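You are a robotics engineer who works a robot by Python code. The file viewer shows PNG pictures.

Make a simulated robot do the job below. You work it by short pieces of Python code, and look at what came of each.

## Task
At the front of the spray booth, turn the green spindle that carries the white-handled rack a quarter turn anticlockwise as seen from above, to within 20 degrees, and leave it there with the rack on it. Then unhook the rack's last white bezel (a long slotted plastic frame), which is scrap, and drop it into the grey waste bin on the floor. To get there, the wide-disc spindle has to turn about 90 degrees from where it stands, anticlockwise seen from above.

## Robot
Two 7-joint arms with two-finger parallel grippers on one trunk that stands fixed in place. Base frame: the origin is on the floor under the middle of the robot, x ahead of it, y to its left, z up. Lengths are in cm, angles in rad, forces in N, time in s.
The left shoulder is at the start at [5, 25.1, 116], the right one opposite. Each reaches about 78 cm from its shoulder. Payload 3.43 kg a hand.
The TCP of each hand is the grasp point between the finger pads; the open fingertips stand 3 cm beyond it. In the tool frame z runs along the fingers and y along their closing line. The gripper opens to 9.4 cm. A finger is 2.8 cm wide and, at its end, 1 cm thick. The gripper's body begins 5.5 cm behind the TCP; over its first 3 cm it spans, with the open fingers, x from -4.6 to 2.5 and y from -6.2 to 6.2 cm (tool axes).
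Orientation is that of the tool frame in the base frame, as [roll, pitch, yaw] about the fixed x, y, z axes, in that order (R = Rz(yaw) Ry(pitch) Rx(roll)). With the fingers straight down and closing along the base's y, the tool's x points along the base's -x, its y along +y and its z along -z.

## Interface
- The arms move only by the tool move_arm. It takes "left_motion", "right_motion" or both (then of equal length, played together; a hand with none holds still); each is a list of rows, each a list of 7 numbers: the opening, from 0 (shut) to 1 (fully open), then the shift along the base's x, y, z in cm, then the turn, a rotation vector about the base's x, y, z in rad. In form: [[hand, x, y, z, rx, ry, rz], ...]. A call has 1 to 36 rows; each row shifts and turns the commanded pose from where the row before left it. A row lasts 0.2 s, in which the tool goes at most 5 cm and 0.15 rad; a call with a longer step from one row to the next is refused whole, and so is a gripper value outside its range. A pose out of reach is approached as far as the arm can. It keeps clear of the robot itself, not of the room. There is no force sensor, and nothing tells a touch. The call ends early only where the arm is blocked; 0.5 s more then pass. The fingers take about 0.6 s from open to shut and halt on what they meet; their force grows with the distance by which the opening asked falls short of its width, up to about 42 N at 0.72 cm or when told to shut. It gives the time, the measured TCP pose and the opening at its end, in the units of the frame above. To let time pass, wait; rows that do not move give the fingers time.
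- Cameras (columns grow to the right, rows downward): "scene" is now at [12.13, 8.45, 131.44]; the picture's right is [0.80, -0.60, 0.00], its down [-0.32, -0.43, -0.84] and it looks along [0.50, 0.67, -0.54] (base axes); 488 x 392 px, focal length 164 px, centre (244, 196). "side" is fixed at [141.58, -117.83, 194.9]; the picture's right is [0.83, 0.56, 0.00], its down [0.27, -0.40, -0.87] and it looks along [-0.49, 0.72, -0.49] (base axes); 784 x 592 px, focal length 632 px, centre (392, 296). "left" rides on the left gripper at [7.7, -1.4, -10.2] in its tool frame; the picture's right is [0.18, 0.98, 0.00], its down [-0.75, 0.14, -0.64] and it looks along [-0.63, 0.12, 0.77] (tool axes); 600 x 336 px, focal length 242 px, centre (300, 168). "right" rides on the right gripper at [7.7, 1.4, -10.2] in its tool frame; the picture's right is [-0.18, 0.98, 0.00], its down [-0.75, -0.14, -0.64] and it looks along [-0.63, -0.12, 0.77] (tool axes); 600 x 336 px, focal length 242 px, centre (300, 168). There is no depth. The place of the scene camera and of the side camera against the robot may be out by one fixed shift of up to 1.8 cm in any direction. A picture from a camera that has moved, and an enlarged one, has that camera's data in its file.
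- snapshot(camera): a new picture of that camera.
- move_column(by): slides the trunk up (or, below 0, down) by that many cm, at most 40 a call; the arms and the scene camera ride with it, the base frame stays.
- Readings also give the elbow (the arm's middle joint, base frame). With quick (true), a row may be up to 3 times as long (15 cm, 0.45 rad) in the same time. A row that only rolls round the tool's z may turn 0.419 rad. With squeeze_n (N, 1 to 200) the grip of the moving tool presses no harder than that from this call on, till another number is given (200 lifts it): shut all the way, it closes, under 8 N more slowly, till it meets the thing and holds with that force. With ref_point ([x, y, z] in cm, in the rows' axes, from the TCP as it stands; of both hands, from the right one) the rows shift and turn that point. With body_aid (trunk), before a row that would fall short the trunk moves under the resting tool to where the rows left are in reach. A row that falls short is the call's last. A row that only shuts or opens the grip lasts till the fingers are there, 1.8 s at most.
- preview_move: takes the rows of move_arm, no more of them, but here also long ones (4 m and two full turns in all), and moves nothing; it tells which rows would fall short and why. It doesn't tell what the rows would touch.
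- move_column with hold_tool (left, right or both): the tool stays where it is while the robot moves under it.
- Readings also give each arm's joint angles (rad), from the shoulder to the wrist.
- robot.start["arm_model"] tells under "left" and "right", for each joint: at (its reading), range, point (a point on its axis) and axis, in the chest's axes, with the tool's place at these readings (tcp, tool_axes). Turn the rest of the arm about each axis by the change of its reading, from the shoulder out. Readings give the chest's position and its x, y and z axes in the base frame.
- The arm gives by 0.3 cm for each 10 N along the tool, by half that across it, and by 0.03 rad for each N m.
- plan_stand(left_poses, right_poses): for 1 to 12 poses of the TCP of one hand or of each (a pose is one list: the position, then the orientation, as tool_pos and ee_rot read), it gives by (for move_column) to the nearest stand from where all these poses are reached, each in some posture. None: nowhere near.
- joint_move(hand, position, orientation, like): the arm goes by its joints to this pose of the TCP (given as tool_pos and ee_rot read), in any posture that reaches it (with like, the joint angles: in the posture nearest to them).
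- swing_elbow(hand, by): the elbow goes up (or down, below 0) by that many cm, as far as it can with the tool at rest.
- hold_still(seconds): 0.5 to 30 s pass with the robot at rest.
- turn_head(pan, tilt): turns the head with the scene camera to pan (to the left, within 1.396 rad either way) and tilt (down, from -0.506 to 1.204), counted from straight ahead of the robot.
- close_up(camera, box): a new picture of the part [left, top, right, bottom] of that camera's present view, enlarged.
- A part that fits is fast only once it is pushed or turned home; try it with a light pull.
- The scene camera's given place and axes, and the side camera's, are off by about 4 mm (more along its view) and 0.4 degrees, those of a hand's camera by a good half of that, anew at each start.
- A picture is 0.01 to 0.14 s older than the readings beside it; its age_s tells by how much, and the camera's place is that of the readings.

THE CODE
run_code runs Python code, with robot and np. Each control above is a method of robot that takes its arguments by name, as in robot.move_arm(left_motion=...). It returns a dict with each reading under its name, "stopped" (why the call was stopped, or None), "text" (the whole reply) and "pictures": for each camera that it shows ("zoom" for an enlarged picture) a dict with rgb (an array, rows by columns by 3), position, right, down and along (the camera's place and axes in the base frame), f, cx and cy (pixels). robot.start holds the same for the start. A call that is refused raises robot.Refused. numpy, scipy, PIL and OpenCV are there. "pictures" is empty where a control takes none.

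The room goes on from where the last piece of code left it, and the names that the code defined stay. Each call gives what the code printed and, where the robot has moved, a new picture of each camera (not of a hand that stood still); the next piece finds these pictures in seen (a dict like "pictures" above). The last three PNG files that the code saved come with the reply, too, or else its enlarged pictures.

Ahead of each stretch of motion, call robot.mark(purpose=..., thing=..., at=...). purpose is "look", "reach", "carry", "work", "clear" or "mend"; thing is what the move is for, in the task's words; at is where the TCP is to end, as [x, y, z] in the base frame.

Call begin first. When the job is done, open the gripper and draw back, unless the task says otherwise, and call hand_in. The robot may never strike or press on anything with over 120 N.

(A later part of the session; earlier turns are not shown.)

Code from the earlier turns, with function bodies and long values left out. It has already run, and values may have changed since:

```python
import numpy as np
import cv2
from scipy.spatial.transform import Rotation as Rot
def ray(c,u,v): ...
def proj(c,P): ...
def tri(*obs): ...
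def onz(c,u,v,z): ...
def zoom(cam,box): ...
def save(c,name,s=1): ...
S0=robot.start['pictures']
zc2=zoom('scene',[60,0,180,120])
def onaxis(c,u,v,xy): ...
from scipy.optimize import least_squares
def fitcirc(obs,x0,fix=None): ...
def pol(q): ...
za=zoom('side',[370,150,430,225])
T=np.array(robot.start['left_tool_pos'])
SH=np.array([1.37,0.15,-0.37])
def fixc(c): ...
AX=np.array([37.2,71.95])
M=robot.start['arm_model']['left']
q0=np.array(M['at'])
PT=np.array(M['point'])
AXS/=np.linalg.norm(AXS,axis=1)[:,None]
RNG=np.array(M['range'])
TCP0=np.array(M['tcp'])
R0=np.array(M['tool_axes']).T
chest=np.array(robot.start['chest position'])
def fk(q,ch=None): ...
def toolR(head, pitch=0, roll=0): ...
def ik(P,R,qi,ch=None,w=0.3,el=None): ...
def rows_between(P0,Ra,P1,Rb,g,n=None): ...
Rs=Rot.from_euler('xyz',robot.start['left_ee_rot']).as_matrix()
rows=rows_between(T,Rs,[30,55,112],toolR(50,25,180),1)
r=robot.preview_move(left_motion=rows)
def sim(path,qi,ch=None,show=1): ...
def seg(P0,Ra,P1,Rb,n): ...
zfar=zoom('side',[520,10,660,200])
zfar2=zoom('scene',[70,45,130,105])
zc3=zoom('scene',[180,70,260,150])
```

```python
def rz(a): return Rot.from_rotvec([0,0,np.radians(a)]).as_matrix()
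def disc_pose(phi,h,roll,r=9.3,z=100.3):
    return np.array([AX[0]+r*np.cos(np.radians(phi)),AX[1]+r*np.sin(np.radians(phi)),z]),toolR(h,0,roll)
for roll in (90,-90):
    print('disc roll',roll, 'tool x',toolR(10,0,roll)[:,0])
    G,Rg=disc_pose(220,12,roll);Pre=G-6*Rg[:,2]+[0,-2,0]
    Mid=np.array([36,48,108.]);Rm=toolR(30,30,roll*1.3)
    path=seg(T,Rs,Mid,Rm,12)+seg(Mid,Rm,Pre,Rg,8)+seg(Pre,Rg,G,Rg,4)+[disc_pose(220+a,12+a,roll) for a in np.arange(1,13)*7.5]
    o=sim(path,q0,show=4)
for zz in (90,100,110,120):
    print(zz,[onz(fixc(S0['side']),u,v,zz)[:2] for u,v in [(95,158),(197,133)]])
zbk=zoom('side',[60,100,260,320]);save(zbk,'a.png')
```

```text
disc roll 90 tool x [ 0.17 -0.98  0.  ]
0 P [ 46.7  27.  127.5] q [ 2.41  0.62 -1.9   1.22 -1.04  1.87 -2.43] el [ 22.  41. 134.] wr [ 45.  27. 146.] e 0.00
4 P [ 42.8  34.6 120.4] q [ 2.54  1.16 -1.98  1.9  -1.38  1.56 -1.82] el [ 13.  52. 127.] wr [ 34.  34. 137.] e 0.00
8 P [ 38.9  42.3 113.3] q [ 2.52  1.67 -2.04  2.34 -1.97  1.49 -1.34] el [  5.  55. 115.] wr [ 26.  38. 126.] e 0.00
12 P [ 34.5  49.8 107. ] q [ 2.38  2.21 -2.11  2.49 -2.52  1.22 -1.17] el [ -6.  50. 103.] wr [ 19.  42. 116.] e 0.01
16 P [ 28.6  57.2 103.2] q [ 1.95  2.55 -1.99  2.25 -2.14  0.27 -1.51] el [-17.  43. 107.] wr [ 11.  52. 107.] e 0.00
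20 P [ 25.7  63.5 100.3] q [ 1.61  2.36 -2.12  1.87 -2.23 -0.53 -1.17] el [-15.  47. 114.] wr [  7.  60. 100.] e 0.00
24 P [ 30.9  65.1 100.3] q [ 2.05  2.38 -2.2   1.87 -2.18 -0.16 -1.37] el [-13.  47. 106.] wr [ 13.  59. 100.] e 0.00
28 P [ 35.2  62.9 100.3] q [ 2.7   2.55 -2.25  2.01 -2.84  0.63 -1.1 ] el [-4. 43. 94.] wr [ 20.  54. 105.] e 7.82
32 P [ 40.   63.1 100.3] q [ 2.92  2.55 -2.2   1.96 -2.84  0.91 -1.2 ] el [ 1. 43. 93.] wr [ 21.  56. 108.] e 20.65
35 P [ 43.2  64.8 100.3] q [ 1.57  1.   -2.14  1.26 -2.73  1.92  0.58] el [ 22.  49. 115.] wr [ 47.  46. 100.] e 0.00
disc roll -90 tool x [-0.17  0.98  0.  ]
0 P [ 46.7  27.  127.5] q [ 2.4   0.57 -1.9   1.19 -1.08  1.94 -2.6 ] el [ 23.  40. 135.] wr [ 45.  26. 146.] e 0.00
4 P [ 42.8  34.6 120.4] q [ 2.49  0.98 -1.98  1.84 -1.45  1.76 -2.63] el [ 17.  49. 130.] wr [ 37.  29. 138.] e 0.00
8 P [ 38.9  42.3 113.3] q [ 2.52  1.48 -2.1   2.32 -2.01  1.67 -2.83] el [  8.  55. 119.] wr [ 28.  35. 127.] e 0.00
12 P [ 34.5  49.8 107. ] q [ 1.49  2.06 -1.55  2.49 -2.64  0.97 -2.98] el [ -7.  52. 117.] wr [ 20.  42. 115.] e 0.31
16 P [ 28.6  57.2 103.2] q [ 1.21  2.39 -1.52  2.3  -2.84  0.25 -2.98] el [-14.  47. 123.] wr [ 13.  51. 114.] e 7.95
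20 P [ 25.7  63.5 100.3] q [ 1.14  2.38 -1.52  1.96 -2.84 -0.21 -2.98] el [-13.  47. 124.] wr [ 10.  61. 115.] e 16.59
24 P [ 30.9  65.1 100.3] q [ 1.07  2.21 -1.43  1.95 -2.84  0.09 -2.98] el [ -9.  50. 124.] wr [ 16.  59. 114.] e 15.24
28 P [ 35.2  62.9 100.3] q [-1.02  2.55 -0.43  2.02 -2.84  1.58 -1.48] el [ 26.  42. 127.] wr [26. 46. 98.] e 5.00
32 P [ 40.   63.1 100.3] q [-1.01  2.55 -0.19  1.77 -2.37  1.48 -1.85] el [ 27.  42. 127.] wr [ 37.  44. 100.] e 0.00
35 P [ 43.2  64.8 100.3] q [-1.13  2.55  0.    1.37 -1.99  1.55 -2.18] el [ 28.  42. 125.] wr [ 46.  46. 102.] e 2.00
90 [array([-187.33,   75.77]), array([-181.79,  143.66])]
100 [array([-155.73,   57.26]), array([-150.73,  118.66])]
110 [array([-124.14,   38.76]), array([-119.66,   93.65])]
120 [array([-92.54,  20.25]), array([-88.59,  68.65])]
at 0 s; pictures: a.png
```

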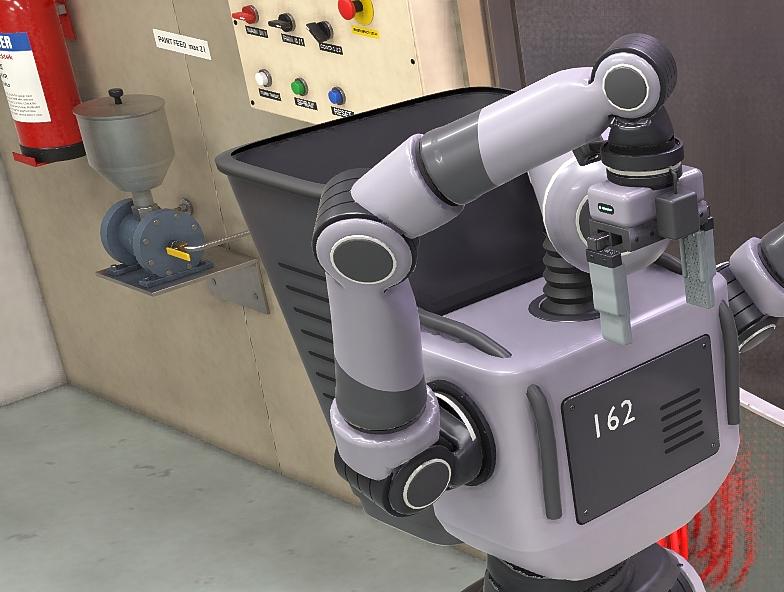

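```python
def to_rows(P0,Ra,path,g=1):
    rows=[];P0=np.array(P0,float)
    for i,(P,R) in enumerate(path):
        gg=g[i] if hasattr(g,'__len__') else g
        rows.append([float(gg),*map(float,np.array(P)-P0),*map(float,Rot.from_matrix(R@Ra.T).as_rotvec())]);P0=np.array(P,float);Ra=R
    return rows
def pv(path,P0=None,Ra=None):
    try: return robot.preview_move(left_motion=to_rows(T if P0 is None else P0,Rs if Ra is None else Ra,path))['text']
    except robot.Refused as e: return 'REF '+str(e)
G=np.array([*AX,108.])
for h0 in (15,25):
  for pit in (10,20):
    for roll,mids in ((180,[(50,55,180)]),(0,[(50,55,90)])):
        Rg=toolR(h0,pit,roll)
        path=[(np.array([38,46,115.]),toolR(*mids[0])),(G-9*toolR(h0+20,pit+5)[:,2],toolR(h0+10,pit,roll)),(G,Rg)]+[(G,toolR(h0+a,pit,roll)) for a in (30,60,90)]
        path+=[(G-12*toolR(h0+90,0)[:,2],toolR(h0+80,pit,roll)),(np.array([39,40,120.]),toolR(95,10,roll)),(np.array([39.8,42,140.]),toolR(95,10,roll)),(np.array([38.9,52,140.]),toolR(95,10,roll))]
        print(h0,pit,roll,pv(path))
for ph,h0 in ((220,12),(225,25)):
    G2,Rg=disc_pose(ph,h0,90);Pre=G2-6*Rg[:,2]+[0,-2,0]
    path=[(np.array([36,48,108.]),toolR(30,30,117)),(Pre,Rg),(G2,Rg)]+[disc_pose(ph+a,h0+a,90) for a in (15,30,45,60,75,90)]
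    print('disc',ph,h0,pv(path))
```

```text
15 10 180 left hand would fall short: row 5, 6, 7, 8, 9, 10 (row 5: joint 2, 7 at its end (1 is at the shoulder); short by 0.1 cm and 0.367 rad; another posture of the arm reaches the last pose; with body_aid the robot looks for a place from which the rows are in reach)
15 10 0 left hand would fall short: row 5, 6, 7, 8, 9, 10 (row 5: joint 1, 5 at its end (1 is at the shoulder); short by 0.1 cm and 0.489 rad; another posture of the arm reaches the last pose; with body_aid the robot looks for a place from which the rows are in reach)
15 20 180 left hand would fall short: row 3, 8, 9, 10 (row 3: joint 7 at its end (1 is at the shoulder); short by 6.3 cm and 0.122 rad; another posture of the arm reaches the last pose; with body_aid the robot looks for a place from which the rows are in reach)
15 20 0 left hand would fall short: row 8, 9, 10 (row 8: joint 3, 6 at its end (1 is at the shoulder); short by 18.4 cm and 0.14 rad; another posture of the arm reaches the last pose; with body_aid the robot looks for a place from which the rows are in reach)
25 10 180 left hand would fall short: row 4, 5, 6, 7, 8, 9, 10 (row 4: joint 1, 5 at its end (1 is at the shoulder); short by 0.1 cm and 0.14 rad; another posture of the arm reaches the last pose; with body_aid the robot looks for a place from which the rows are in reach)
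25 10 0 left hand would fall short: row 4, 5, 6, 7, 8, 9, 10 (row 4: joint 1, 5 at its end (1 is at the shoulder); short by 0.1 cm and 0.14 rad; another posture of the arm reaches the last pose; with body_aid the robot looks for a place from which the rows are in reach)
25 20 180 left hand would fall short: row 8, 9, 10 (row 8: joint 3, 6 at its end (1 is at the shoulder); short by 18.4 cm and 0.175 rad; another posture of the arm reaches the last pose; with body_aid the robot looks for a place from which the rows are in reach)
25 20 0 left hand would fall short: row 8, 9, 10 (row 8: joint 3, 6 at its end (1 is at the shoulder); short by 18.4 cm and 0.175 rad; another posture of the arm reaches the last pose; with body_aid the robot looks for a place from which the rows are in reach)
disc 220 12 every row is in reach
disc 225 25 left hand would fall short: row 2, 3, 4, 5, 6, 7, 8, 9 (row 2: joint 2, 5 at its end (1 is at the shoulder); short by 5.9 cm and 0.227 rad; another posture of the arm reaches the last pose; with body_aid the robot looks for a place from which the rows are in reach)
at 0 s; pictures: scene, side
```

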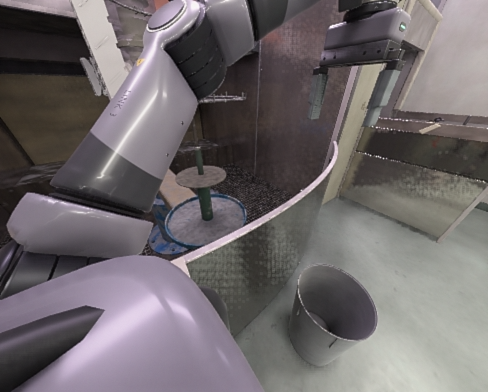

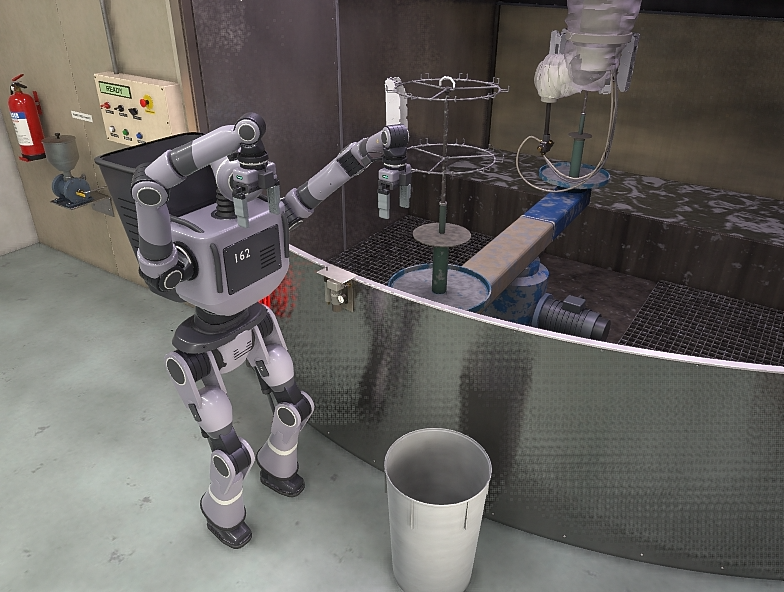

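```python
rng=np.random.default_rng(0)
SHO=np.array([4.93,25.05,115.99])
def swivel(q,ch=None):
    p,r,pts=fk(q,ch);s=pts[1];n=pts[5]-s;n/=np.linalg.norm(n)
    up=np.array([0,0,1.])-n*n[2];up/=np.linalg.norm(up);lf=np.cross(up,n)
    e=pts[3]-s
    return np.degrees(np.arctan2(e@lf,e@up))  # 0 up, 90 out(left), 180 down
def ik_sw(P,R,sw,qi,ch=None):
    def res(q):
        p,r,pts=fk(q,ch)
        return np.concatenate([(p-P),30*Rot.from_matrix(r@R.T).as_rotvec(),[0.2*((swivel(q,ch)-sw+180)%360-180)]])
    s=least_squares(res,qi,method='lm',max_nfev=300)
    q=s.x.copy();q=(q-RNG.mean(1)+np.pi)%(2*np.pi)-np.pi+RNG.mean(1)
    return q,np.linalg.norm(s.fun)
def margin(q): return np.minimum(q-RNG[:,0],RNG[:,1]-q).min()
def fam(P,R,ch=None,sws=range(0,200,30)):
    P=np.array(P,float)
    for sw in sws:
        qi=np.array([2.2-sw/60,1.3,-1.8+sw/150,1.6,-1,1,-1])
        q,e=ik_sw(P,R,sw,qi,ch)
        if e>0.5: print('  ',sw,'none');continue
        w=lambda q:(q-RNG.mean(1)+np.pi)%(2*np.pi)-np.pi+RNG.mean(1)
        if q[1]<0 and q[1]<-0.4: q=w(q+[np.pi,-2*q[1],np.pi,0,0,0,0])
        q2=w(q+[0,0,0,0,np.pi,-2*q[5],np.pi])
        if q[5]<0:q,q2=q2,q
        print('  ',sw,q,'m %.2f'%margin(q),'| alt',q2[4:],'m %.2f'%margin(q2),'el',fk(q,ch)[2][3].round(0))
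for nm,P,R in [('shaft0',G,toolR(15,10,0)),('shaft45',G,toolR(60,10,0)),('shaft90',G,toolR(105,10,0)),
  ('disc0',*disc_pose(220,12,90)),('disc45',*disc_pose(265,57,90)),('disc90',*disc_pose(310,102,90)),
  ('bezpre',[39.8,42,140],toolR(95,0,0)),('bez',[38.9,52,140],toolR(95,0,0)),('bezpre up',[39.8,42,140],toolR(95,-25,0)),('bin',[68,15,72],toolR(0,15,0))]:
    print(nm);fam(P,R,chest+[0,0,-20] if nm=='bin' else None)
```

```text
shaft0
   0 [-0.39  2.29 -1.06  1.55  1.94  1.07 -2.51] m 0.27 | alt [-1.2  -1.07  0.63] m 0.27 el [ 13.  49. 133.]
   30 [ 0.15  2.12 -1.12  1.55  1.63  0.71 -2.61] m 0.39 | alt [-1.51 -0.71  0.53] m 0.45 el [  4.  51. 130.]
   60 [ 0.88  2.   -1.39  1.55  1.14  0.35 -2.48] m 0.53 | alt [-2.   -0.35  0.67] m 0.56 el [ -3.  53. 123.]
   90 [ 1.75  2.01 -1.81  1.55 -0.57  0.21 -1.1 ] m 0.55 | alt [ 2.57 -0.21  2.05] m 0.29 el [ -6.  53. 114.]
   120 [ 2.45  2.15 -2.04  1.55 -1.45  0.54 -0.56] m 0.42 | alt [ 1.69 -0.54  2.58] m 0.42 el [ -4.  51. 104.]
   150 [ 2.97  2.32 -2.07  1.55 -1.8   0.91 -0.59] m -0.00 | alt [ 1.34 -0.91  2.55] m -0.00 el [ 3. 48. 97.]
   180 [ 0.27  0.66  1.15  1.55 -2.1   1.25 -0.75] m 0.75 | alt [ 1.04 -1.25  2.4 ] m 0.61 el [12. 45. 95.]
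shaft45
   0 [-0.54  2.54 -0.76  1.84 -2.99  0.89  3.07] m -0.13 | alt [ 0.15 -0.89 -0.07] m 0.03 el [ 18.  43. 135.]
   30 [-0.17  2.22 -0.69  1.84 -2.99  0.96  2.54] m -0.12 | alt [ 0.16 -0.96 -0.6 ] m 0.34 el [  9.  49. 133.]
   60 [ 0.44  1.92 -0.9   1.84 -3.02  1.02  2.04] m -0.16 | alt [ 0.12 -1.02 -1.1 ] m 0.64 el [  2.  54. 125.]
   90 [ 1.85  1.85 -1.94  1.84 -3.08  1.06  1.56] m -0.22 | alt [ 0.06 -1.06 -1.59] m 0.63 el [ -1.  54. 114.]
   120 [ 2.73  2.1  -2.43  1.84  3.13  1.07  1.07] m -0.27 | alt [-0.01 -1.07 -2.07] m 0.14 el [  1.  51. 103.]
   150 [ 0.15  0.81 -2.53 -1.57 -0.09  0.91  0.6 ] m -1.61 | alt [ 3.05 -0.91 -2.54] m -1.61 el [ 7. 46. 95.]
   180 [ 3.49  2.71 -2.29  1.84  3.    1.    0.1 ] m -0.52 | alt [-0.14 -1.   -3.05] m -0.52 el [15. 39. 92.]
shaft90
   0 [-1.01  2.56  2.81 -1.14  1.46  1.15  2.24] m -1.17 | alt [-1.69 -1.15 -0.9 ] m -1.17 el [ 25.  41. 131.]
   30 [ 2.38  0.86  3.07  1.41 -2.11  1.49  2.26] m -0.51 | alt [ 1.03 -1.49 -0.88] m -0.51 el [ 20.  48. 129.]
   60 [ 2.26  1.18 -2.7   1.41 -2.52  1.74  2.03] m -0.14 | alt [ 0.62 -1.74 -1.11] m -0.14 el [ 15.  52. 122.]
   90 [-1.91  1.8   1.84  1.41 -3.    1.87  1.71] m -0.76 | alt [ 0.14 -1.87 -1.44] m -0.76 el [ 13.  54. 114.]
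   120 [ 3.95  2.1  -0.48 -1.14 -0.35  1.71  1.4 ] m -1.17 | alt [ 2.79 -1.71 -1.74] m -1.17 el [ 14.  51. 105.]
   150 [0.53 0.76 0.17 1.41 2.34 1.65 1.06] m 0.36 | alt [-0.81 -1.65 -2.08] m 0.36 el [17. 46. 99.]
   180 [ 3.8   2.7  -2.64  1.41  1.95  1.36  0.88] m -0.84 | alt [-1.19 -1.36 -2.27] m -0.84 el [23. 39. 96.]
disc0
   0 [-0.34  2.06 -1.19  1.75  1.94  1.47  1.83] m 0.51 | alt [-1.2  -1.47 -1.31] m 0.51 el [ 10.  52. 127.]
   30 [ 0.56  2.   -1.66  1.75  1.64  1.07  1.74] m 0.57 | alt [-1.51 -1.07 -1.4 ] m 0.57 el [ -1.  53. 125.]
   60 [ 1.39  2.12 -2.05  1.75  1.26  0.67  1.81] m 0.45 | alt [-1.88 -0.67 -1.33] m 0.45 el [ -9.  51. 118.]
   90 [ 1.95  2.33 -2.16  1.75  0.43  0.35  2.36] m 0.24 | alt [-2.71 -0.35 -0.78] m 0.15 el [-12.  48. 108.]
   120 [ 2.39  2.54 -2.1   1.75 -0.88  0.45 -2.87] m 0.03 | alt [ 2.26 -0.45  0.27] m 0.03 el [-10.  43.  98.]
   150 [ 2.79  2.71 -1.95  1.75 -1.43  0.83 -2.6 ] m -0.15 | alt [ 1.71 -0.83  0.54] m -0.15 el [-3. 39. 91.]
   180 [ 3.2   2.83 -1.76  1.75 -1.76  1.23 -2.61] m -0.26 | alt [ 1.38 -1.23  0.53] m -0.26 el [ 7. 36. 88.]
disc45
   0 [ 2.26  0.67  2.67  2.04 -2.95  1.52  1.56] m -0.11 | alt [ 0.2  -1.52 -1.58] m -0.11 el [ 24.  44. 129.]
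   30 [-0.6   2.07 -0.41  2.04  3.08  1.55  1.11] m -0.22 | alt [-0.06 -1.55 -2.03] m 0.45 el [ 14.  52. 126.]
   60 [ 0.39  1.7  -1.07  2.04  2.84  1.47  0.67] m 0.02 | alt [-0.3  -1.47 -2.48] m 0.47 el [  5.  55. 118.]
   90 [ 2.33  1.94 -2.7   2.04  2.65  1.3   0.24] m -0.14 | alt [-0.49 -1.3  -2.9 ] m -0.14 el [ -1.  53. 108.]
   120 [ 2.67  2.35 -2.71  2.04  2.55  1.06 -0.18] m -0.14 | alt [-0.59 -1.06  2.97] m -0.14 el [-3. 47. 97.]
   150 [ 3.05  2.66  0.52 -1.77 -0.66  0.69 -0.53] m -1.80 | alt [ 2.48 -0.69  2.62] m -1.80 el [ 1. 38. 89.]
   180 [ 0.16  0.17 -2.36 -1.77 -0.45  0.47 -1.17] m -1.80 | alt [ 2.7  -0.47  1.97] m -1.80 el [ 8. 29. 87.]
disc90
   0 [ 1.9   0.44  3.    1.26 -1.78  1.42  0.98] m -0.43 | alt [ 1.36 -1.42 -2.17] m -0.43 el [ 31.  38. 123.]
   30 [ 1.87  0.74 -2.84  1.26 -2.2   1.71  0.85] m -0.28 | alt [ 0.94 -1.71 -2.29] m -0.28 el [ 27.  45. 121.]
   60 [ 1.6   0.99 -2.2   1.26 -2.69  1.91  0.6 ] m 0.10 | alt [ 0.45 -1.91 -2.54] m 0.10 el [ 23.  49. 115.]
   90 [ 1.03  1.04 -1.29  1.26  3.05  1.96  0.28] m -0.19 | alt [-0.09 -1.96 -2.86] m 0.04 el [ 20.  50. 108.]
   120 [ 0.63  0.85 -0.52  1.26  2.53  1.86 -0.03] m 0.15 | alt [-0.61 -1.86  3.11] m -0.11 el [ 18.  47. 101.]
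   150 [ 0.52  0.56 -0.02  1.26  2.07  1.62 -0.24] m 0.38 | alt [-1.07 -1.62  2.9 ] m 0.10 el [19. 41. 95.]
   180 [ 3.72  2.87 -2.76  1.26  1.65  1.33 -0.33] m -0.76 | alt [-1.49 -1.33  2.81] m -0.76 el [22. 34. 93.]
bezpre
   0 [ 2.93 -0.01 -3.09  1.6  -1.54  1.71  1.81] m -0.52 | alt [ 1.6  -1.71 -1.34] m -0.52 el [ 13.  25. 145.]
   30 [ 2.84  0.34 -2.7   1.6  -1.92  2.08  1.74] m -0.13 | alt [ 1.22 -2.08 -1.4 ] m -0.13 el [ 15.  34. 143.]
   60 [-0.56  2.51  0.95  1.6  -2.46  2.39  1.46] m -0.39 | alt [ 0.68 -2.39 -1.68] m -0.39 el [ 19.  41. 137.]
   90 [-1.01  2.54 -1.53 -1.32 -0.11  2.36  0.92] m -1.36 | alt [ 3.03 -2.36 -2.23] m -1.36 el [ 25.  44. 128.]
   120 [-1.36  2.64 -0.93 -1.32 -0.78  2.22  0.53] m -1.36 | alt [ 2.36 -2.22 -2.62] m -1.36 el [ 30.  41. 120.]
   150 none
   180 [-1.64  3.2  -0.   -1.32 -1.71  1.61  0.31] m -1.36 | alt [ 1.44 -1.61 -2.83] m -1.36 el [ 34.  23. 112.]
bez
   0 [-0.2   3.1  -0.22  1.6  -1.6   1.44  1.81] m -0.53 | alt [ 1.54 -1.44 -1.34] m -0.53 el [ 13.  27. 145.]
   30 [ 2.95  0.41 -2.99  1.6  -1.97  1.81  1.73] m -0.42 | alt [ 1.17 -1.81 -1.42] m -0.42 el [ 12.  37. 143.]
   60 [-0.36  2.39  0.62  1.6  -2.43  2.12  1.49] m -0.11 | alt [ 0.71 -2.12 -1.66] m -0.11 el [ 14.  45. 137.]
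   90 [-0.87  2.31 -1.75 -1.33  0.09  2.13  1.04] m -1.36 | alt [-3.05 -2.13 -2.1 ] m -1.36 el [ 19.  48. 128.]
   120 [-1.42  2.26  2.21  1.6   2.59  2.18  0.59] m -0.27 | alt [-0.56 -2.18 -2.55] m -0.27 el [ 25.  47. 120.]
   150 [-1.72  2.56  2.79  1.6   2.09  1.91  0.29] m -0.56 | alt [-1.06 -1.91 -2.85] m -0.56 el [ 30.  41. 114.]
   180 [-1.78  2.92 -3.1   1.6   1.7   1.55  0.17] m -0.63 | alt [-1.44 -1.55 -2.97] m -0.63 el [ 34.  32. 112.]
bezpre up
   0 [-0.41  3.14 -3.14 -1.52  1.19  1.8   1.87] m -1.55 | alt [-1.96 -1.8  -1.27] m -1.55 el [ 15.  25. 144.]
   30 [ 2.79  0.39 -2.78  1.79 -2.36  2.2   1.75] m -0.22 | alt [ 0.79 -2.2  -1.39] m -0.22 el [ 16.  36. 141.]
   60 [-0.62  2.42  0.84  1.79 -3.01  2.39  1.26] m -0.38 | alt [ 0.13 -2.39 -1.88] m -0.38 el [ 20.  44. 134.]
   90 [-1.16  2.4  -1.57 -1.52 -0.54  2.17  0.79] m -1.55 | alt [ 2.61 -2.17 -2.35] m -1.55 el [ 24.  47. 124.]
   120 [ 1.44  0.72 -0.84  1.79  2.05  1.98  0.37] m 0.03 | alt [-1.09 -1.98 -2.77] m 0.03 el [ 28.  44. 114.]
   150 [-1.96  2.75  2.79  1.79  1.7   1.58  0.25] m -0.81 | alt [-1.44 -1.58 -2.89] m -0.81 el [ 31.  36. 107.]
   180 [ 1.11 -0.01 -0.    1.79  1.37  1.17  0.26] m 0.40 | alt [-1.77 -1.17 -2.88] m 0.12 el [ 32.  25. 104.]
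bin
   0 [ 1.8  -0.22 -3.09  1.26 -2.84  0.79  2.98] m -0.53 | alt [ 0.3  -0.79 -0.16] m -0.53 el [ 34.  19. 101.]
   30 [ 1.72  0.08 -2.67  1.26 -2.98  0.87  2.57] m -0.12 | alt [ 0.16 -0.87 -0.57] m -0.10 el [35. 26. 99.]
   60 [ 1.52  0.31 -2.2   1.26  3.14  0.89  2.17] m -0.28 | alt [-0.   -0.89 -0.97] m 0.37 el [34. 32. 93.]
   90 [ 1.22  0.41 -1.66  1.26  2.98  0.86  1.76] m -0.12 | alt [-0.16 -0.86 -1.38] m 0.81 el [31. 35. 86.]
   120 [ 0.9   0.36 -1.11  1.26  2.84  0.79  1.35] m 0.02 | alt [-0.3  -0.79 -1.79] m 0.76 el [28. 34. 79.]
   150 [ 0.66  0.16 -0.62  1.26  2.74  0.68  0.91] m 0.12 | alt [-0.4  -0.68 -2.23] m 0.56 el [24. 29. 74.]
   180 [3.69 3.26 2.95 1.26 2.73 0.56 0.42] m -0.72 | alt [-0.41 -0.56 -2.73] m -0.72 el [22. 21. 72.]
at 0 s; pictures: none, as the robot has not moved
```

```python
def best(P,R,qi,ch=None):
    q,e=ik(np.array(P,float),R,np.array(qi,float),ch,w=0.01)
    s0=swivel(q,ch);out=[]
    for d in (-30,-20,-10,0,10,20,30):
        qq,e=ik_sw(np.array(P,float),R,s0+d,q,ch)
        if e<0.1: out.append((margin(qq),s0+d,qq))
    return max(out,key=lambda t:t[0])
for dz in (0,5):
 for zg in (134,141):
  for pit in (-20,0,15):
    for r in (19,29):
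        h=95;P=np.array([*(AX-r*np.array([np.cos(np.radians(h)),np.sin(np.radians(h))])),zg])
        m,s,q=best(P,toolR(h,pit,0),[1.4,0.5,-0.3,1.6,-1.1,-1.8,-2.85],chest+[0,0,dz])
        print(dz,zg,pit,r,'m %.2f sw %.0f'%(m,s),q,fk(q,chest+[0,0,dz])[2][3].round(0))
```

```text
0 134 -20 19 m 0.32 sw 143 [ 0.98  0.74 -0.27  1.84 -1.13 -1.69 -2.66] [ 25.  45. 105.]
0 134 -20 29 m 0.18 sw 148 [ 1.05  0.44 -0.36  1.86 -1.43 -1.72 -2.83] [ 29.  37. 104.]
0 134 0 19 m 0.14 sw 164 [ 1.16  0.44 -0.09  1.74 -1.23 -1.74 -2.86] [ 31.  38. 107.]
0 134 0 29 m 0.08 sw 181 [ 1.17 -0.04  0.    1.75 -1.69 -1.58 -2.92] [ 33.  24. 106.]
0 134 15 19 m 0.07 sw 174 [ 1.33  0.33 -0.01  1.62 -1.27 -1.87 -2.93] [ 33.  35. 111.]
0 134 15 29 m 0.08 sw 199 [ 1.36 -0.24  0.23  1.63 -1.84 -1.6  -2.92] [ 34.  18. 112.]
0 141 -20 19 m 0.27 sw 136 [ 1.3   0.81 -0.48  1.72 -0.99 -1.74 -2.7 ] [ 26.  46. 112.]
0 141 -20 29 m 0.12 sw 140 [ 1.32  0.51 -0.5   1.74 -1.28 -1.78 -2.88] [ 31.  39. 111.]
0 141 0 19 m 0.12 sw 156 [ 1.43  0.53 -0.27  1.56 -1.11 -1.82 -2.88] [ 31.  40. 114.]
0 141 0 29 m 0.03 sw 158 [ 1.44  0.24 -0.29  1.57 -1.41 -1.86 -2.97] [ 34.  32. 114.]
0 141 15 19 m 0.06 sw 174 [ 1.57  0.33 -0.08  1.4  -1.26 -1.86 -2.94] [ 33.  35. 118.]
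0 141 15 29 m 0.06 sw 198 [ 1.59 -0.2   0.24  1.41 -1.85 -1.64 -2.94] [ 34.  20. 118.]
5 134 -20 19 m 0.39 sw 150 [ 0.78  0.61 -0.11  1.89 -1.26 -1.59 -2.61] [ 24.  42. 105.]
5 134 -20 29 m 0.26 sw 166 [ 0.82  0.19 -0.14  1.92 -1.65 -1.48 -2.74] [ 28.  31. 103.]
5 134 0 19 m 0.21 sw 163 [ 0.99  0.44 -0.05  1.83 -1.23 -1.76 -2.79] [ 29.  38. 108.]
5 134 0 29 m 0.15 sw 183 [ 1.01 -0.06  0.01  1.84 -1.71 -1.57 -2.85] [ 31.  23. 107.]
5 134 15 19 m 0.12 sw 174 [ 1.16  0.32  0.04  1.73 -1.27 -1.86 -2.89] [ 32.  35. 111.]
5 134 15 29 m 0.12 sw 200 [ 1.2  -0.26  0.23  1.75 -1.82 -1.58 -2.88] [ 33.  18. 112.]
5 141 -20 19 m 0.31 sw 144 [ 1.06  0.73 -0.28  1.81 -1.12 -1.67 -2.7 ] [ 26.  44. 112.]
5 141 -20 29 m 0.17 sw 139 [ 1.17  0.55 -0.5   1.83 -1.31 -1.83 -2.83] [ 29.  40. 113.]
5 141 0 19 m 0.15 sw 155 [ 1.26  0.56 -0.23  1.69 -1.11 -1.86 -2.83] [ 30.  40. 115.]
5 141 0 29 m 0.06 sw 160 [ 1.27  0.23 -0.24  1.7  -1.46 -1.86 -2.94] [ 33.  31. 114.]
5 141 15 19 m 0.06 sw 174 [ 1.39  0.34 -0.03  1.56 -1.27 -1.87 -2.94] [ 33.  35. 118.]
5 141 15 29 m 0.07 sw 199 [ 1.42 -0.23  0.24  1.58 -1.84 -1.61 -2.93] [ 34.  19. 119.]
at 0 s; pictures: none, as the robot has not moved
```

```python
def jpath(qa,qb,n,ch=None): 
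    return [fk(qa+(qb-qa)*t,ch)[:2] for t in np.arange(1,n+1)/n]
def rad(h): return np.array([np.cos(np.radians(h)),np.sin(np.radians(h)),0])
AX3=np.array([*AX,0])
def bez(r,z,h=95): return AX3-r*rad(h)+[0,0,z]
qs=np.array(robot.start['left_joint angles']);qs[5]=2.005
for h0,pit in ((12,8),(15,5),(20,8)):
    Rg=toolR(h0,pit,0)
    Pre=G-8*toolR(h0+15,pit)[:,2]
    qp,e=ik(Pre,toolR(h0+10,pit,0),np.array([1.6,2.1,-1.65,1.8,0,0.0,-1.45]),w=0.05)
    print('qp',qp,e,fk(qp)[2][3])
    jp=jpath(qs,qp,10)
    if h0==12:
        for t in np.arange(1,11)/10:
            p,R,pts=fk(qs+(qp-qs)*t);print(p,R[:,2],pts[3],pts[5],np.linalg.norm(p[:2]-AX).round(1))
    path=jp+[(G,Rg)]+[(G,toolR(h0+a,pit,0)) for a in (15,30,45,60,75,90)]
    path+=[(G-12*rad(h0+85),toolR(h0+82,0,0)),(bez(27,118),toolR(90,-20,0)),(bez(29,136),toolR(95,-20,0)),(bez(19,136),toolR(95,-20,0)),(bez(19,139),toolR(95,-20,0)),(bez(29,139),toolR(95,-20,0)),(np.array([52,32,125.]),toolR(50,-20,0)),(np.array([68,15,105.]),toolR(0,-10,0))]
    print(h0,pit,pv(path))
```

```text
qp [ 1.56  2.28 -1.71  1.9  -0.08 -0.   -1.53] 3.011651195333005e-05 [-13.03  48.87 115.85]
[ 49.75  27.22 125.44] [ 0.05 -0.26 -0.96] [ 24.18  41.37 131.89] [ 48.82  32.15 143.76] 46.5
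[ 51.08  29.44 122.21] [ 0.12 -0.49 -0.86] [ 22.66  45.62 128.33] [ 48.72  38.69 138.64] 44.7
[ 51.83  32.16 119.73] [ 0.24 -0.66 -0.72] [ 20.11  49.19 124.76] [ 47.28  44.6  133.35] 42.4
[ 52.01  35.68 117.81] [ 0.39 -0.74 -0.55] [ 16.6   51.96 121.42] [ 44.58  49.76 128.18] 39.2
[ 51.5   40.16 116.21] [ 0.57 -0.73 -0.38] [ 12.3   53.85 118.55] [ 40.75  54.07 123.42] 34.9
[ 50.04  45.53 114.7 ] [ 0.74 -0.63 -0.24] [  7.39  54.78 116.34] [ 35.97  57.46 119.28] 29.4
[ 47.34  51.52 113.17] [ 0.89 -0.44 -0.15] [  2.12  54.73 114.93] [ 30.51  59.88 115.97] 22.8
[ 43.16  57.69 111.62] [ 0.98 -0.19 -0.1 ] [ -3.22  53.7  114.38] [ 24.61  61.32 113.58] 15.5
[ 37.4   63.49 110.19] [ 0.99  0.09 -0.1 ] [ -8.36  51.73 114.71] [ 18.58  61.78 112.18] 8.5
[ 30.14  68.35 109.11] [ 0.92  0.37 -0.14] [-13.03  48.87 115.85] [ 12.7   61.31 111.76] 7.9
12 8 every row is in reach
qp [ 1.7   2.3  -1.8   1.94 -0.14 -0.1  -1.55] 7.644100998737122e-05 [-13.22  48.55 113.15]
15 5 every row is in reach
qp [ 1.55  2.27 -1.71  2.02 -0.07 -0.27 -1.52] 6.780186508029021e-05 [-12.7   49.12 116.13]
20 8 every row is in reach
at 0 s; pictures: scene, side
```

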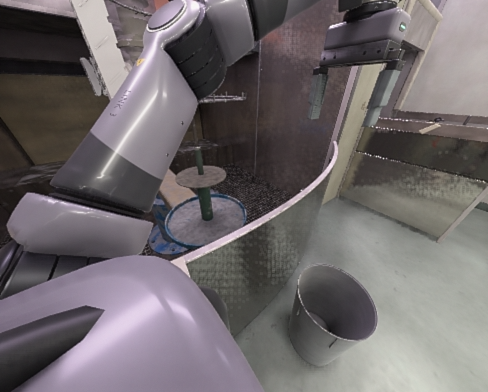

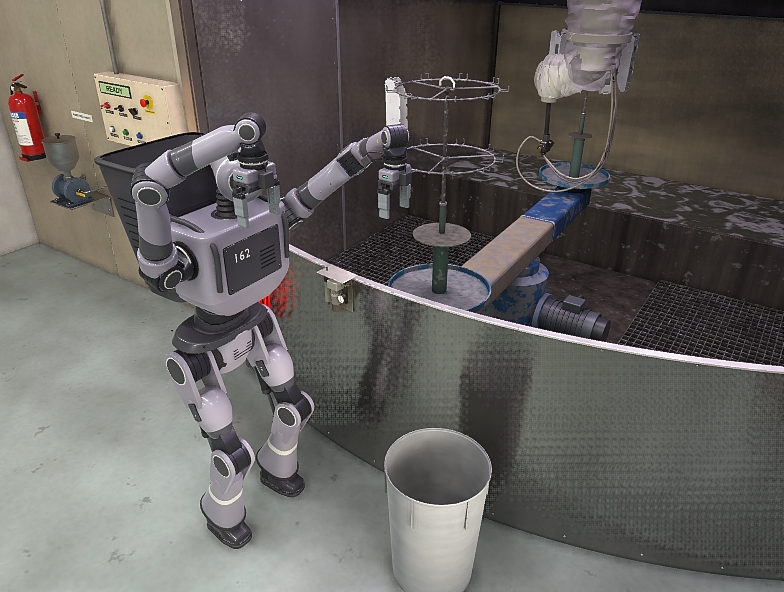

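```python
from scipy.interpolate import CubicSpline
from scipy.spatial.transform import RotationSpline, Slerp
def ease(n,a=0.2):
    t=(np.arange(n)+0.5)/n
    v=np.minimum(1,np.minimum(t/a,(1-t)/a));v=np.sin(v*np.pi/2)
    return np.cumsum(v)/v.sum()
def obst(ang=185):
    o={}
    th=np.radians(np.arange(0,360,4))
    ring=lambda r,z:np.stack([AX[0]+r*np.cos(th),AX[1]+r*np.sin(th),z+0*th],1)
    o['rings']=np.vstack([ring(r,z) for r in (6,12,17.2,20.5) for z in (128.7,152.3)]+[ring(20.5,131)])
    u=rad(ang);t_=rad(ang+90)
    o['bezel']=np.array([AX3+u*r+t_*s+[0,0,z] for r in (16.5,22.5) for s in (-2.6,2.6) for z in np.arange(125,155,1.5)])
    o['disc']=np.vstack([ring(r,100.6) for r in (5,8,11)])
    o['shaft']=np.vstack([ring(1.2,z)[::8] for z in np.arange(101,150,1.)])
    o['wall']=np.array([[x,43.5+((x-40)**2)/560,88] for x in np.arange(-40,100,2)]+[[x,y,91] for x in (5,10,18) for y in (36,40,44)])
    return o
def segd(P,a,b):
    d=b-a;t=np.clip((P-a)@d/(d@d),0,1);return np.linalg.norm(P-(a+t[:,None]*d),axis=1).min()
def boxd(P,p,R,lo,hi):
    L=(P-p)@R;return np.linalg.norm(np.maximum(0,np.maximum(np.array(lo)-L,L-np.array(hi))),axis=1).min()
def clear(q,o,ch=None):
    p,R,pts=fk(q,ch);out={}
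    for k,P in o.items():
        arm=min(segd(P,pts[1],pts[3])-7,segd(P,pts[3],pts[5])-6,segd(P,pts[5],p-12*R[:,2])-5)
        hand=min(boxd(P,p,R,[-4.8,-6.3,-13],[3,6.3,-5.5]),boxd(P,p,R,[0,-3.5,-13],[9.7,2,-8.5]),boxd(P,p,R,[-1.4,4.7,-6],[1.4,6.2,3]),boxd(P,p,R,[-1.4,-6.2,-6],[1.4,-4.7,3]))
        out[k]=round(float(min(arm,hand)),1)
    return out
ZG=107.3;H0=12;PIT=5
G=np.array([*AX,ZG])
Rpre=toolR(22,PIT,0);Pre=G-9*toolR(25,PIT)[:,2]
W0=T-19*Rs[:,2];W3=Pre-19*Rpre[:,2]
rv=Rot.from_matrix(Rpre@Rs.T).as_rotvec();print(rv,np.linalg.norm(rv))
if (Rot.from_rotvec(rv/2).as_matrix()@Rs)[1,2]>0: rv=rv*(1-2*np.pi/np.linalg.norm(rv))
print(rv,np.linalg.norm(rv))
def bz(Ps,t):
    Ps=[np.array(p,float) for p in Ps]
    while len(Ps)>1: Ps=[a*(1-t)+b*t for a,b in zip(Ps[:-1],Ps[1:])]
    return Ps[0]
path=[]
for t in ease(30,0.15):
    W=bz([W0,[45,28,118],[22,47,108],W3],t);R=Rot.from_rotvec(rv*t).as_matrix()@Rs
    path.append((W+19*R[:,2],R))
rows=to_rows(T,Rs,path)
print(np.max([np.linalg.norm(r[1:4]) for r in rows]),np.max([np.linalg.norm(r[4:]) for r in rows]))
q=qs.copy();O=obst()
for i,(P,R) in enumerate(path):
    for k in range(2): q,e=ik(P,R,q)
    if i%2: print(i,P.round(0),q,fk(q)[2][3].round(0),clear(q,O),'%.2f'%e)
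print(pv(path))
rest=[(G,toolR(H0,PIT,0))]+[(G,toolR(H0+a,PIT,0)) for a in (15,30,45,60,75,90)]
rest+=[(G-12*rad(H0+85),toolR(H0+82,0,0)),(bez(27,118),toolR(90,-20,0)),(bez(29,136),toolR(95,-20,0)),(bez(19,136),toolR(95,-20,0)),(bez(19,139),toolR(95,-20,0)),(bez(29,139),toolR(95,-20,0)),(np.array([52,32,125.]),toolR(50,-20,0)),(np.array([68,15,105.]),toolR(0,-10,0))]
print(pv(path[1::2]+rest))
```

```text
[ 1.92  0.38 -2.09] 2.8627080299810825
[-2.29 -0.45  2.5 ] 3.4204772771985046
3.692960918511779 0.12782639917455113
1 [ 48.  24. 127.] [ 2.35  0.52 -1.88  1.1  -0.97  1.91 -2.48] [ 24.  38. 134.] {'rings': 8.8, 'bezel': 22.8, 'disc': 34.7, 'shaft': 27.8, 'wall': 20.3} 0.00
3 [ 48.  22. 122.] [ 2.3   0.66 -1.89  1.34 -0.94  1.67 -2.23] [ 24.  42. 132.] {'rings': 5.6, 'bezel': 19.3, 'disc': 31.3, 'shaft': 24.8, 'wall': 20.3} 0.00
5 [ 48.  21. 117.] [ 2.25  0.8  -1.91  1.57 -0.95  1.39 -2.  ] [ 23.  45. 129.] {'rings': 3.1, 'bezel': 15.9, 'disc': 27.7, 'shaft': 22.4, 'wall': 20.3} 0.00
7 [ 48.  21. 114.] [ 2.21  0.94 -1.94  1.75 -1.01  1.14 -1.8 ] [ 21.  48. 127.] {'rings': 1.8, 'bezel': 12.9, 'disc': 24.8, 'shaft': 20.9, 'wall': 20.3} 0.00
9 [ 47.  22. 111.] [ 2.18  1.08 -1.99  1.91 -1.11  0.9  -1.61] [ 18.  51. 124.] {'rings': 2.4, 'bezel': 10.2, 'disc': 22.4, 'shaft': 20.5, 'wall': 20.2} 0.00
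11 [ 47.  24. 109.] [ 2.16  1.24 -2.05  2.03 -1.25  0.7  -1.41] [ 15.  53. 121.] {'rings': 4.6, 'bezel': 8.2, 'disc': 20.9, 'shaft': 21.3, 'wall': 19.7} 0.00
13 [ 46.  27. 108.] [ 2.14  1.42 -2.09  2.13 -1.4   0.55 -1.21] [ 11.  54. 118.] {'rings': 7.9, 'bezel': 8.3, 'disc': 20.0, 'shaft': 22.7, 'wall': 18.9} 0.00
15 [ 45.  31. 108.] [ 2.12  1.61 -2.11  2.2  -1.55  0.44 -1.04] [  6.  55. 115.] {'rings': 10.5, 'bezel': 11.3, 'disc': 18.6, 'shaft': 23.3, 'wall': 16.9} 0.00
17 [ 44.  35. 108.] [ 2.1   1.82 -2.12  2.23 -1.61  0.36 -0.94] [  1.  54. 112.] {'rings': 11.9, 'bezel': 15.4, 'disc': 16.8, 'shaft': 22.7, 'wall': 14.8} 0.00
19 [ 42.  41. 108.] [ 2.1   2.01 -2.1   2.23 -1.58  0.31 -0.9 ] [ -4.  53. 109.] {'rings': 12.6, 'bezel': 17.0, 'disc': 13.6, 'shaft': 18.7, 'wall': 13.6} 0.00
21 [ 39.  47. 108.] [ 2.11  2.18 -2.07  2.19 -1.5   0.29 -0.89] [ -8.  50. 107.] {'rings': 10.8, 'bezel': 16.6, 'disc': 9.0, 'shaft': 14.8, 'wall': 12.3} 0.00
23 [ 36.  54. 108.] [ 2.12  2.3  -2.01  2.12 -1.43  0.28 -0.83] [-10.  48. 106.] {'rings': 9.3, 'bezel': 14.4, 'disc': 6.0, 'shaft': 10.6, 'wall': 10.6} 0.00
25 [ 33.  61. 108.] [ 2.08  2.37 -1.94  2.03 -1.42  0.25 -0.67] [-12.  47. 106.] {'rings': 9.4, 'bezel': 9.8, 'disc': 4.6, 'shaft': 3.9, 'wall': 10.7} 0.00
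27 [ 30.  66. 108.] [ 2.    2.38 -1.88  1.95 -1.45  0.2  -0.46] [-13.  47. 107.] {'rings': 9.7, 'bezel': 6.5, 'disc': 4.7, 'shaft': 4.3, 'wall': 12.2} 0.00
29 [ 29.  68. 108.] [ 1.95  2.38 -1.85  1.91 -1.48  0.17 -0.35] [-14.  47. 108.] {'rings': 9.8, 'bezel': 6.3, 'disc': 5.0, 'shaft': 6.0, 'wall': 13.2} 0.00
every row is in reach
left hand would fall short: row 19, 20, 21, 22, 23, 24, 25, 26, 27, 28, 29, 30 (row 19: joint 1, 5 at its end (1 is at the shoulder); short by 0.2 cm and 0.209 rad; another posture of the arm reaches the last pose; with body_aid the robot looks for a place from which the rows are in reach)
at 0 s; pictures: scene, side
```

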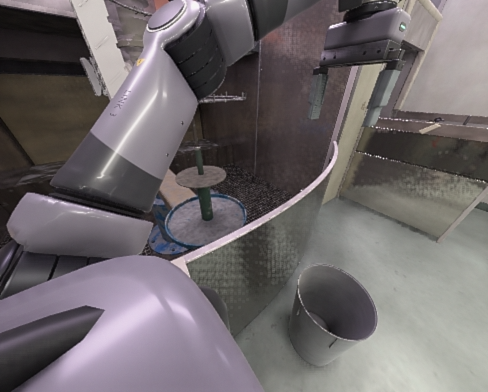

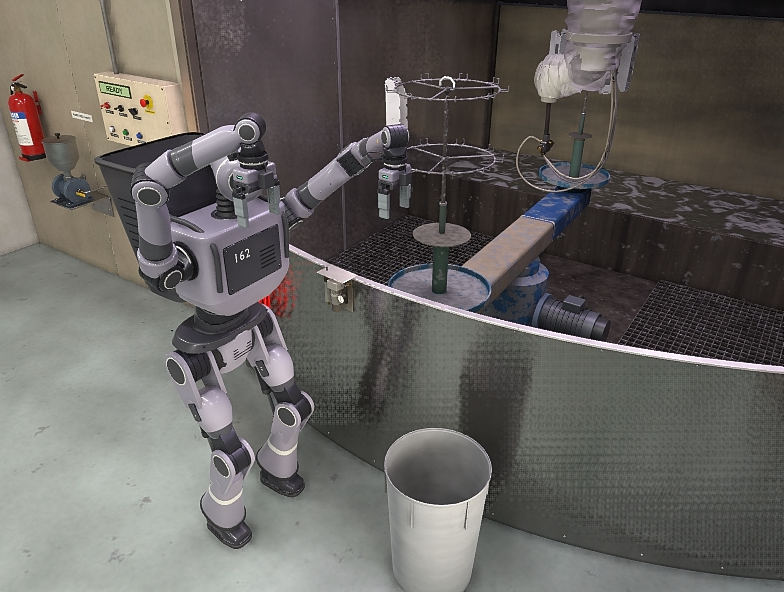

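```python
def mkrest(H0,PIT):
    rest=[(G,toolR(H0,PIT,0))]+[(G,toolR(H0+a,PIT,0)) for a in (15,30,45,60,75,90)]
    rest+=[(G-12*rad(H0+85),toolR(H0+82,0,0)),(bez(27,118),toolR(90,-20,0)),(bez(29,136),toolR(95,-20,0)),(bez(19,136),toolR(95,-20,0)),(bez(19,139),toolR(95,-20,0)),(bez(29,139),toolR(95,-20,0)),(np.array([52,32,125.]),toolR(50,-20,0)),(np.array([68,15,105.]),toolR(0,-10,0))]
    return rest
def approach(H0,PIT,via,n=32):
    Rpre=toolR(H0+10,PIT,0);Pre=G-9*toolR(H0+13,PIT)[:,2]
    qp,e=ik(Pre,Rpre,np.array([1.6,2.1,-1.65,1.8,0,0.0,-1.45]),w=0.05)
    dense=[fk(bz([qs,*via,qp],t))[:2] for t in np.linspace(0,1,400)]
    d0=T-dense[0][0]
    s=np.cumsum([0]+[max(np.linalg.norm(b[0]-a[0])/5,np.linalg.norm(Rot.from_matrix(b[1]@a[1].T).as_rotvec())/0.15) for a,b in zip(dense[:-1],dense[1:])])
    ts=np.interp(ease(n,0.12)*s[-1],s,np.linspace(0,1,400))
    out=[]
    for t in ts:
        p,R,_=fk(bz([qs,*via,qp],t));out.append((p+d0*(1-t),R))
    return out,qp,s[-1]
def check(path,q,O,ch=None,show=2):
    for i,(P,R) in enumerate(path):
        for k in range(2): q,e=ik(P,R,q,ch)
        if i%show==show-1: print(i,P.round(0),q,fk(q,ch)[2][3].round(0),list(clear(q,O,ch).values()),'%.2f'%e)
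    return q
via=[np.array([1.7,0.45,-1.7,1.2,-0.7,1.3,-2.2]),np.array([1.45,1.5,-1.6,2.1,0,0.2,-1.55])]
path,qp,L=approach(15,5,via);print(qp,L)
q=check(path,qs.copy(),O)
for H0,PIT in ((15,5),(15,2),(15,8),(12,5),(18,5)):
    pth,_,_=approach(H0,PIT,via)
    print(H0,PIT,pv(pth[1::2]+mkrest(H0,PIT)))
```

```text
[ 1.72  2.34 -1.82  1.96 -0.15 -0.08 -1.57] 25.51488062522772
1 [ 49.  23. 127.] [ 2.3   0.47 -1.88  1.01 -0.97  1.93 -2.57] [ 26.  37. 134.] [9.8, 24.6, 35.0, 28.9, 20.3] 0.00
3 [ 51.  19. 120.] [ 2.15  0.5  -1.84  1.09 -0.87  1.73 -2.46] [ 28.  38. 130.] [8.1, 24.1, 31.7, 27.4, 20.3] 0.00
5 [ 51.  16. 115.] [ 2.02  0.57 -1.81  1.19 -0.76  1.53 -2.35] [ 29.  40. 127.] [6.1, 22.3, 27.7, 25.3, 20.3] 0.00
7 [ 51.  15. 113.] [ 1.93  0.67 -1.79  1.28 -0.67  1.34 -2.25] [ 28.  42. 124.] [4.8, 20.0, 24.2, 23.2, 20.3] 0.00
9 [ 51.  15. 111.] [ 1.85  0.77 -1.77  1.38 -0.58  1.18 -2.15] [ 27.  44. 122.] [4.2, 17.4, 21.2, 21.2, 20.1] 0.00
11 [ 51.  17. 111.] [ 1.79  0.89 -1.76  1.47 -0.49  1.02 -2.07] [ 25.  47. 120.] [4.4, 14.9, 18.8, 19.8, 19.6] 0.00
13 [ 52.  19. 111.] [ 1.75  1.01 -1.76  1.56 -0.41  0.87 -1.99] [ 22.  49. 119.] [5.0, 12.7, 17.3, 19.1, 19.1] 0.00
15 [ 52.  23. 111.] [ 1.72  1.15 -1.76  1.65 -0.33  0.72 -1.92] [ 19.  51. 118.] [6.1, 11.0, 16.6, 19.1, 18.6] 0.00
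17 [ 52.  27. 111.] [ 1.7   1.29 -1.76  1.73 -0.27  0.58 -1.85] [ 15.  53. 117.] [7.6, 9.4, 15.0, 18.3, 18.4] 0.00
19 [ 51.  33. 111.] [ 1.69  1.45 -1.77  1.81 -0.22  0.45 -1.77] [ 10.  54. 116.] [8.4, 9.3, 13.3, 17.2, 18.2] 0.00
21 [ 50.  39. 111.] [ 1.69  1.61 -1.77  1.87 -0.2   0.32 -1.68] [  6.  55. 116.] [8.2, 11.2, 11.2, 15.5, 17.8] 0.00
23 [ 47.  46. 111.] [ 1.65  1.79 -1.75  1.92 -0.2   0.2  -1.6 ] [  1.  55. 115.] [6.6, 11.6, 8.6, 13.6, 17.5] 0.00
25 [ 43.  53. 110.] [ 1.65  1.96 -1.75  1.96 -0.17  0.09 -1.57] [ -4.  53. 115.] [7.3, 11.5, 6.1, 10.1, 17.9] 0.00
27 [ 38.  60. 110.] [ 1.67  2.13 -1.77  1.97 -0.15  0.01 -1.55] [ -9.  51. 114.] [8.1, 8.8, 5.0, 4.3, 17.9] 0.00
29 [ 32.  66. 109.] [ 1.71  2.28 -1.81  1.97 -0.15 -0.06 -1.55] [-13.  49. 113.] [9.2, 6.2, 4.3, 2.9, 17.3] 0.00
31 [ 29.  68. 108.] [ 1.72  2.34 -1.82  1.96 -0.16 -0.08 -1.55] [-14.  48. 113.] [9.8, 6.5, 5.0, 6.0, 16.9] 0.00
15 5 every row is in reach
15 2 left hand would fall short: row 24, 25, 26, 27, 28, 29, 30, 31 (row 24: joint 3, 6 at its end (1 is at the shoulder); short by 3.1 cm and 0.035 rad; another posture of the arm reaches the last pose; with body_aid the robot looks for a place from which the rows are in reach)
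15 8 every row is in reach
12 5 left hand would fall short: row 24, 25, 26, 27, 28, 29, 30, 31 (row 24: joint 3, 6 at its end (1 is at the shoulder); short by 2.6 cm and 0.035 rad; another posture of the arm reaches the last pose; with body_aid the robot looks for a place from which the rows are in reach)
18 5 left hand would fall short: row 24, 25, 26, 27, 28, 29, 30, 31 (row 24: joint 3, 6 at its end (1 is at the shoulder); short by 3.1 cm and 0.035 rad; another posture of the arm reaches the last pose; with body_aid the robot looks for a place from which the rows are in reach)
at 0 s; pictures: scene, side
```

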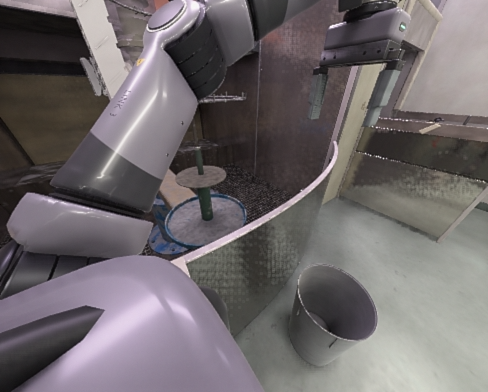

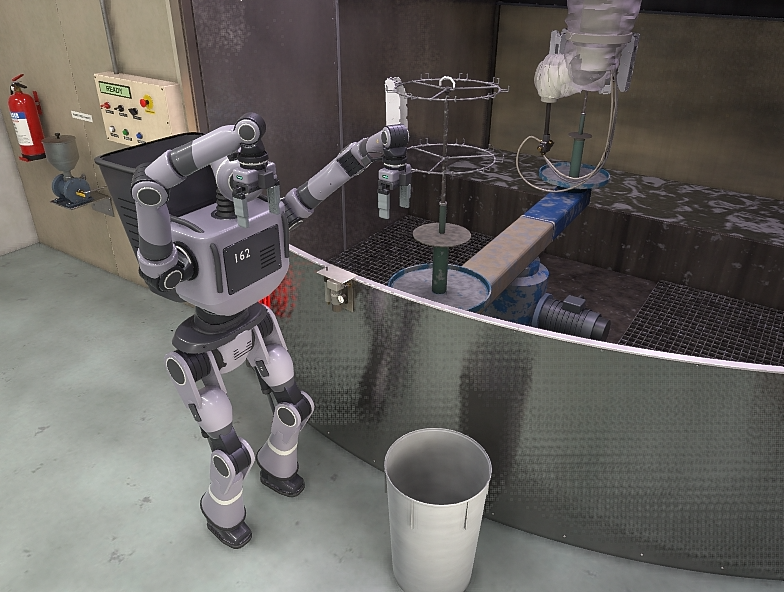

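```python
H0,PIT=15,5
path,qp,L=approach(H0,PIT,via,n=30)
rows=to_rows(T,Rs,path)
print(np.max([np.linalg.norm(r[1:4]) for r in rows]),np.max([np.linalg.norm(r[4:]) for r in rows]))
robot.mark(purpose='reach',thing='green spindle',at=[float(x) for x in G])
r=robot.move_arm(left_motion=rows)
print(r['text'])
cmdP,cmdR=path[-1]
```

```text
4.650245196858934 0.13955975986969787
time: 6.7
left_tool_pos: [29.2, 67.69, 108.19]
left_ee_rot: [-3.076, -1.484, 0.372]
left_opening: 9.4
left_joint angles: [1.726, 2.34, -1.817, 1.963, -0.117, -0.079, -1.604]
left_elbow: [-14.07, 47.93, 112.52]
right_tool_pos: [36.54, -17.12, 138.61]
right_ee_rot: [3.14, 0.0, 3.141]
right_opening: 9.39
right_joint angles: [2.85, 0.209, -2.363, 1.031, -0.389, 2.009, -2.578]
right_elbow: [14.63, -30.28, 143.77]
left joints allow a turn about the tool's z of: [2.793, -6.283]
trunk travel left (down, up): [-37.5, 5.7]
chest position: [-0.07, -0.07, 116.0]
chest axes: [[1.0, 0.0, 0.0], [0.0, 1.0, 0.0001], [0.0, -0.0001, 1.0]]
head pan, tilt: [0.932, 0.572]
at 7 s; pictures: scene, left, side
```

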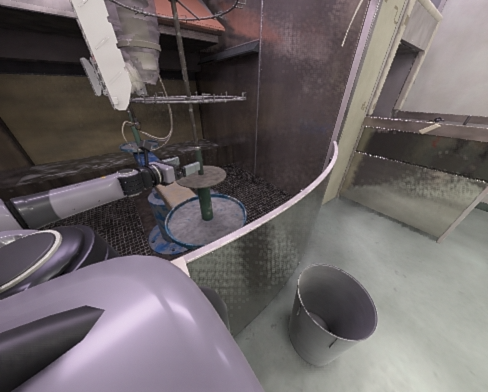

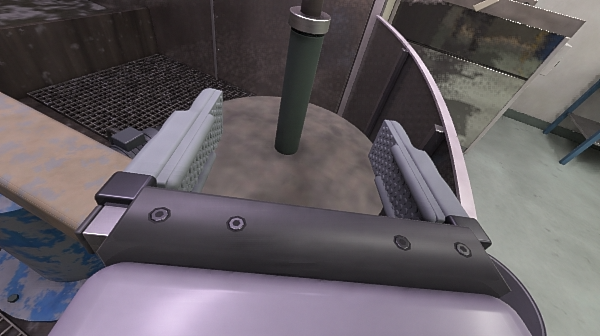

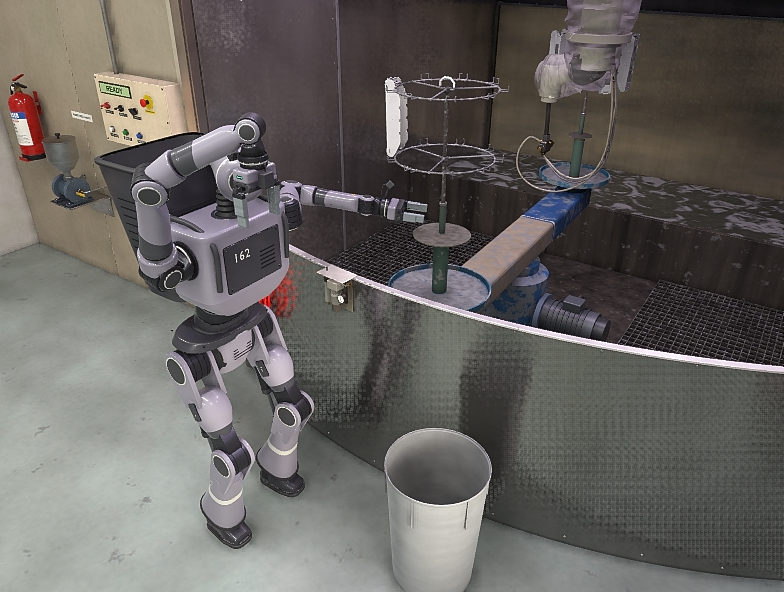

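```python
print(cmdP, r['left_tool_pos'])
hl=zoom('left',[200,0,400,170])
sb=zoom('side',[365,70,445,170])
sc=zoom('scene',[60,0,260,130])
im=hl['rgb'].copy()
for zz in (100.55,104,108,111.7):
    u,v=proj(hl,[*AX,zz]);cv2.circle(im,(int(u),int(v)),2,(255,0,0),-1)
for t in range(0,360,10):
    u,v=proj(hl,AX3+10.9*rad(t)+[0,0,100.55]);cv2.circle(im,(int(u),int(v)),1,(255,255,0),-1)
save(im,'a.png',2);save(sb,'b.png',1.3);save(sc,'c.png',2)
```

```text
[ 29.28  67.74 108.08] [29.2, 67.69, 108.19]
at 7 s; pictures: a.png, b.png, c.png
```

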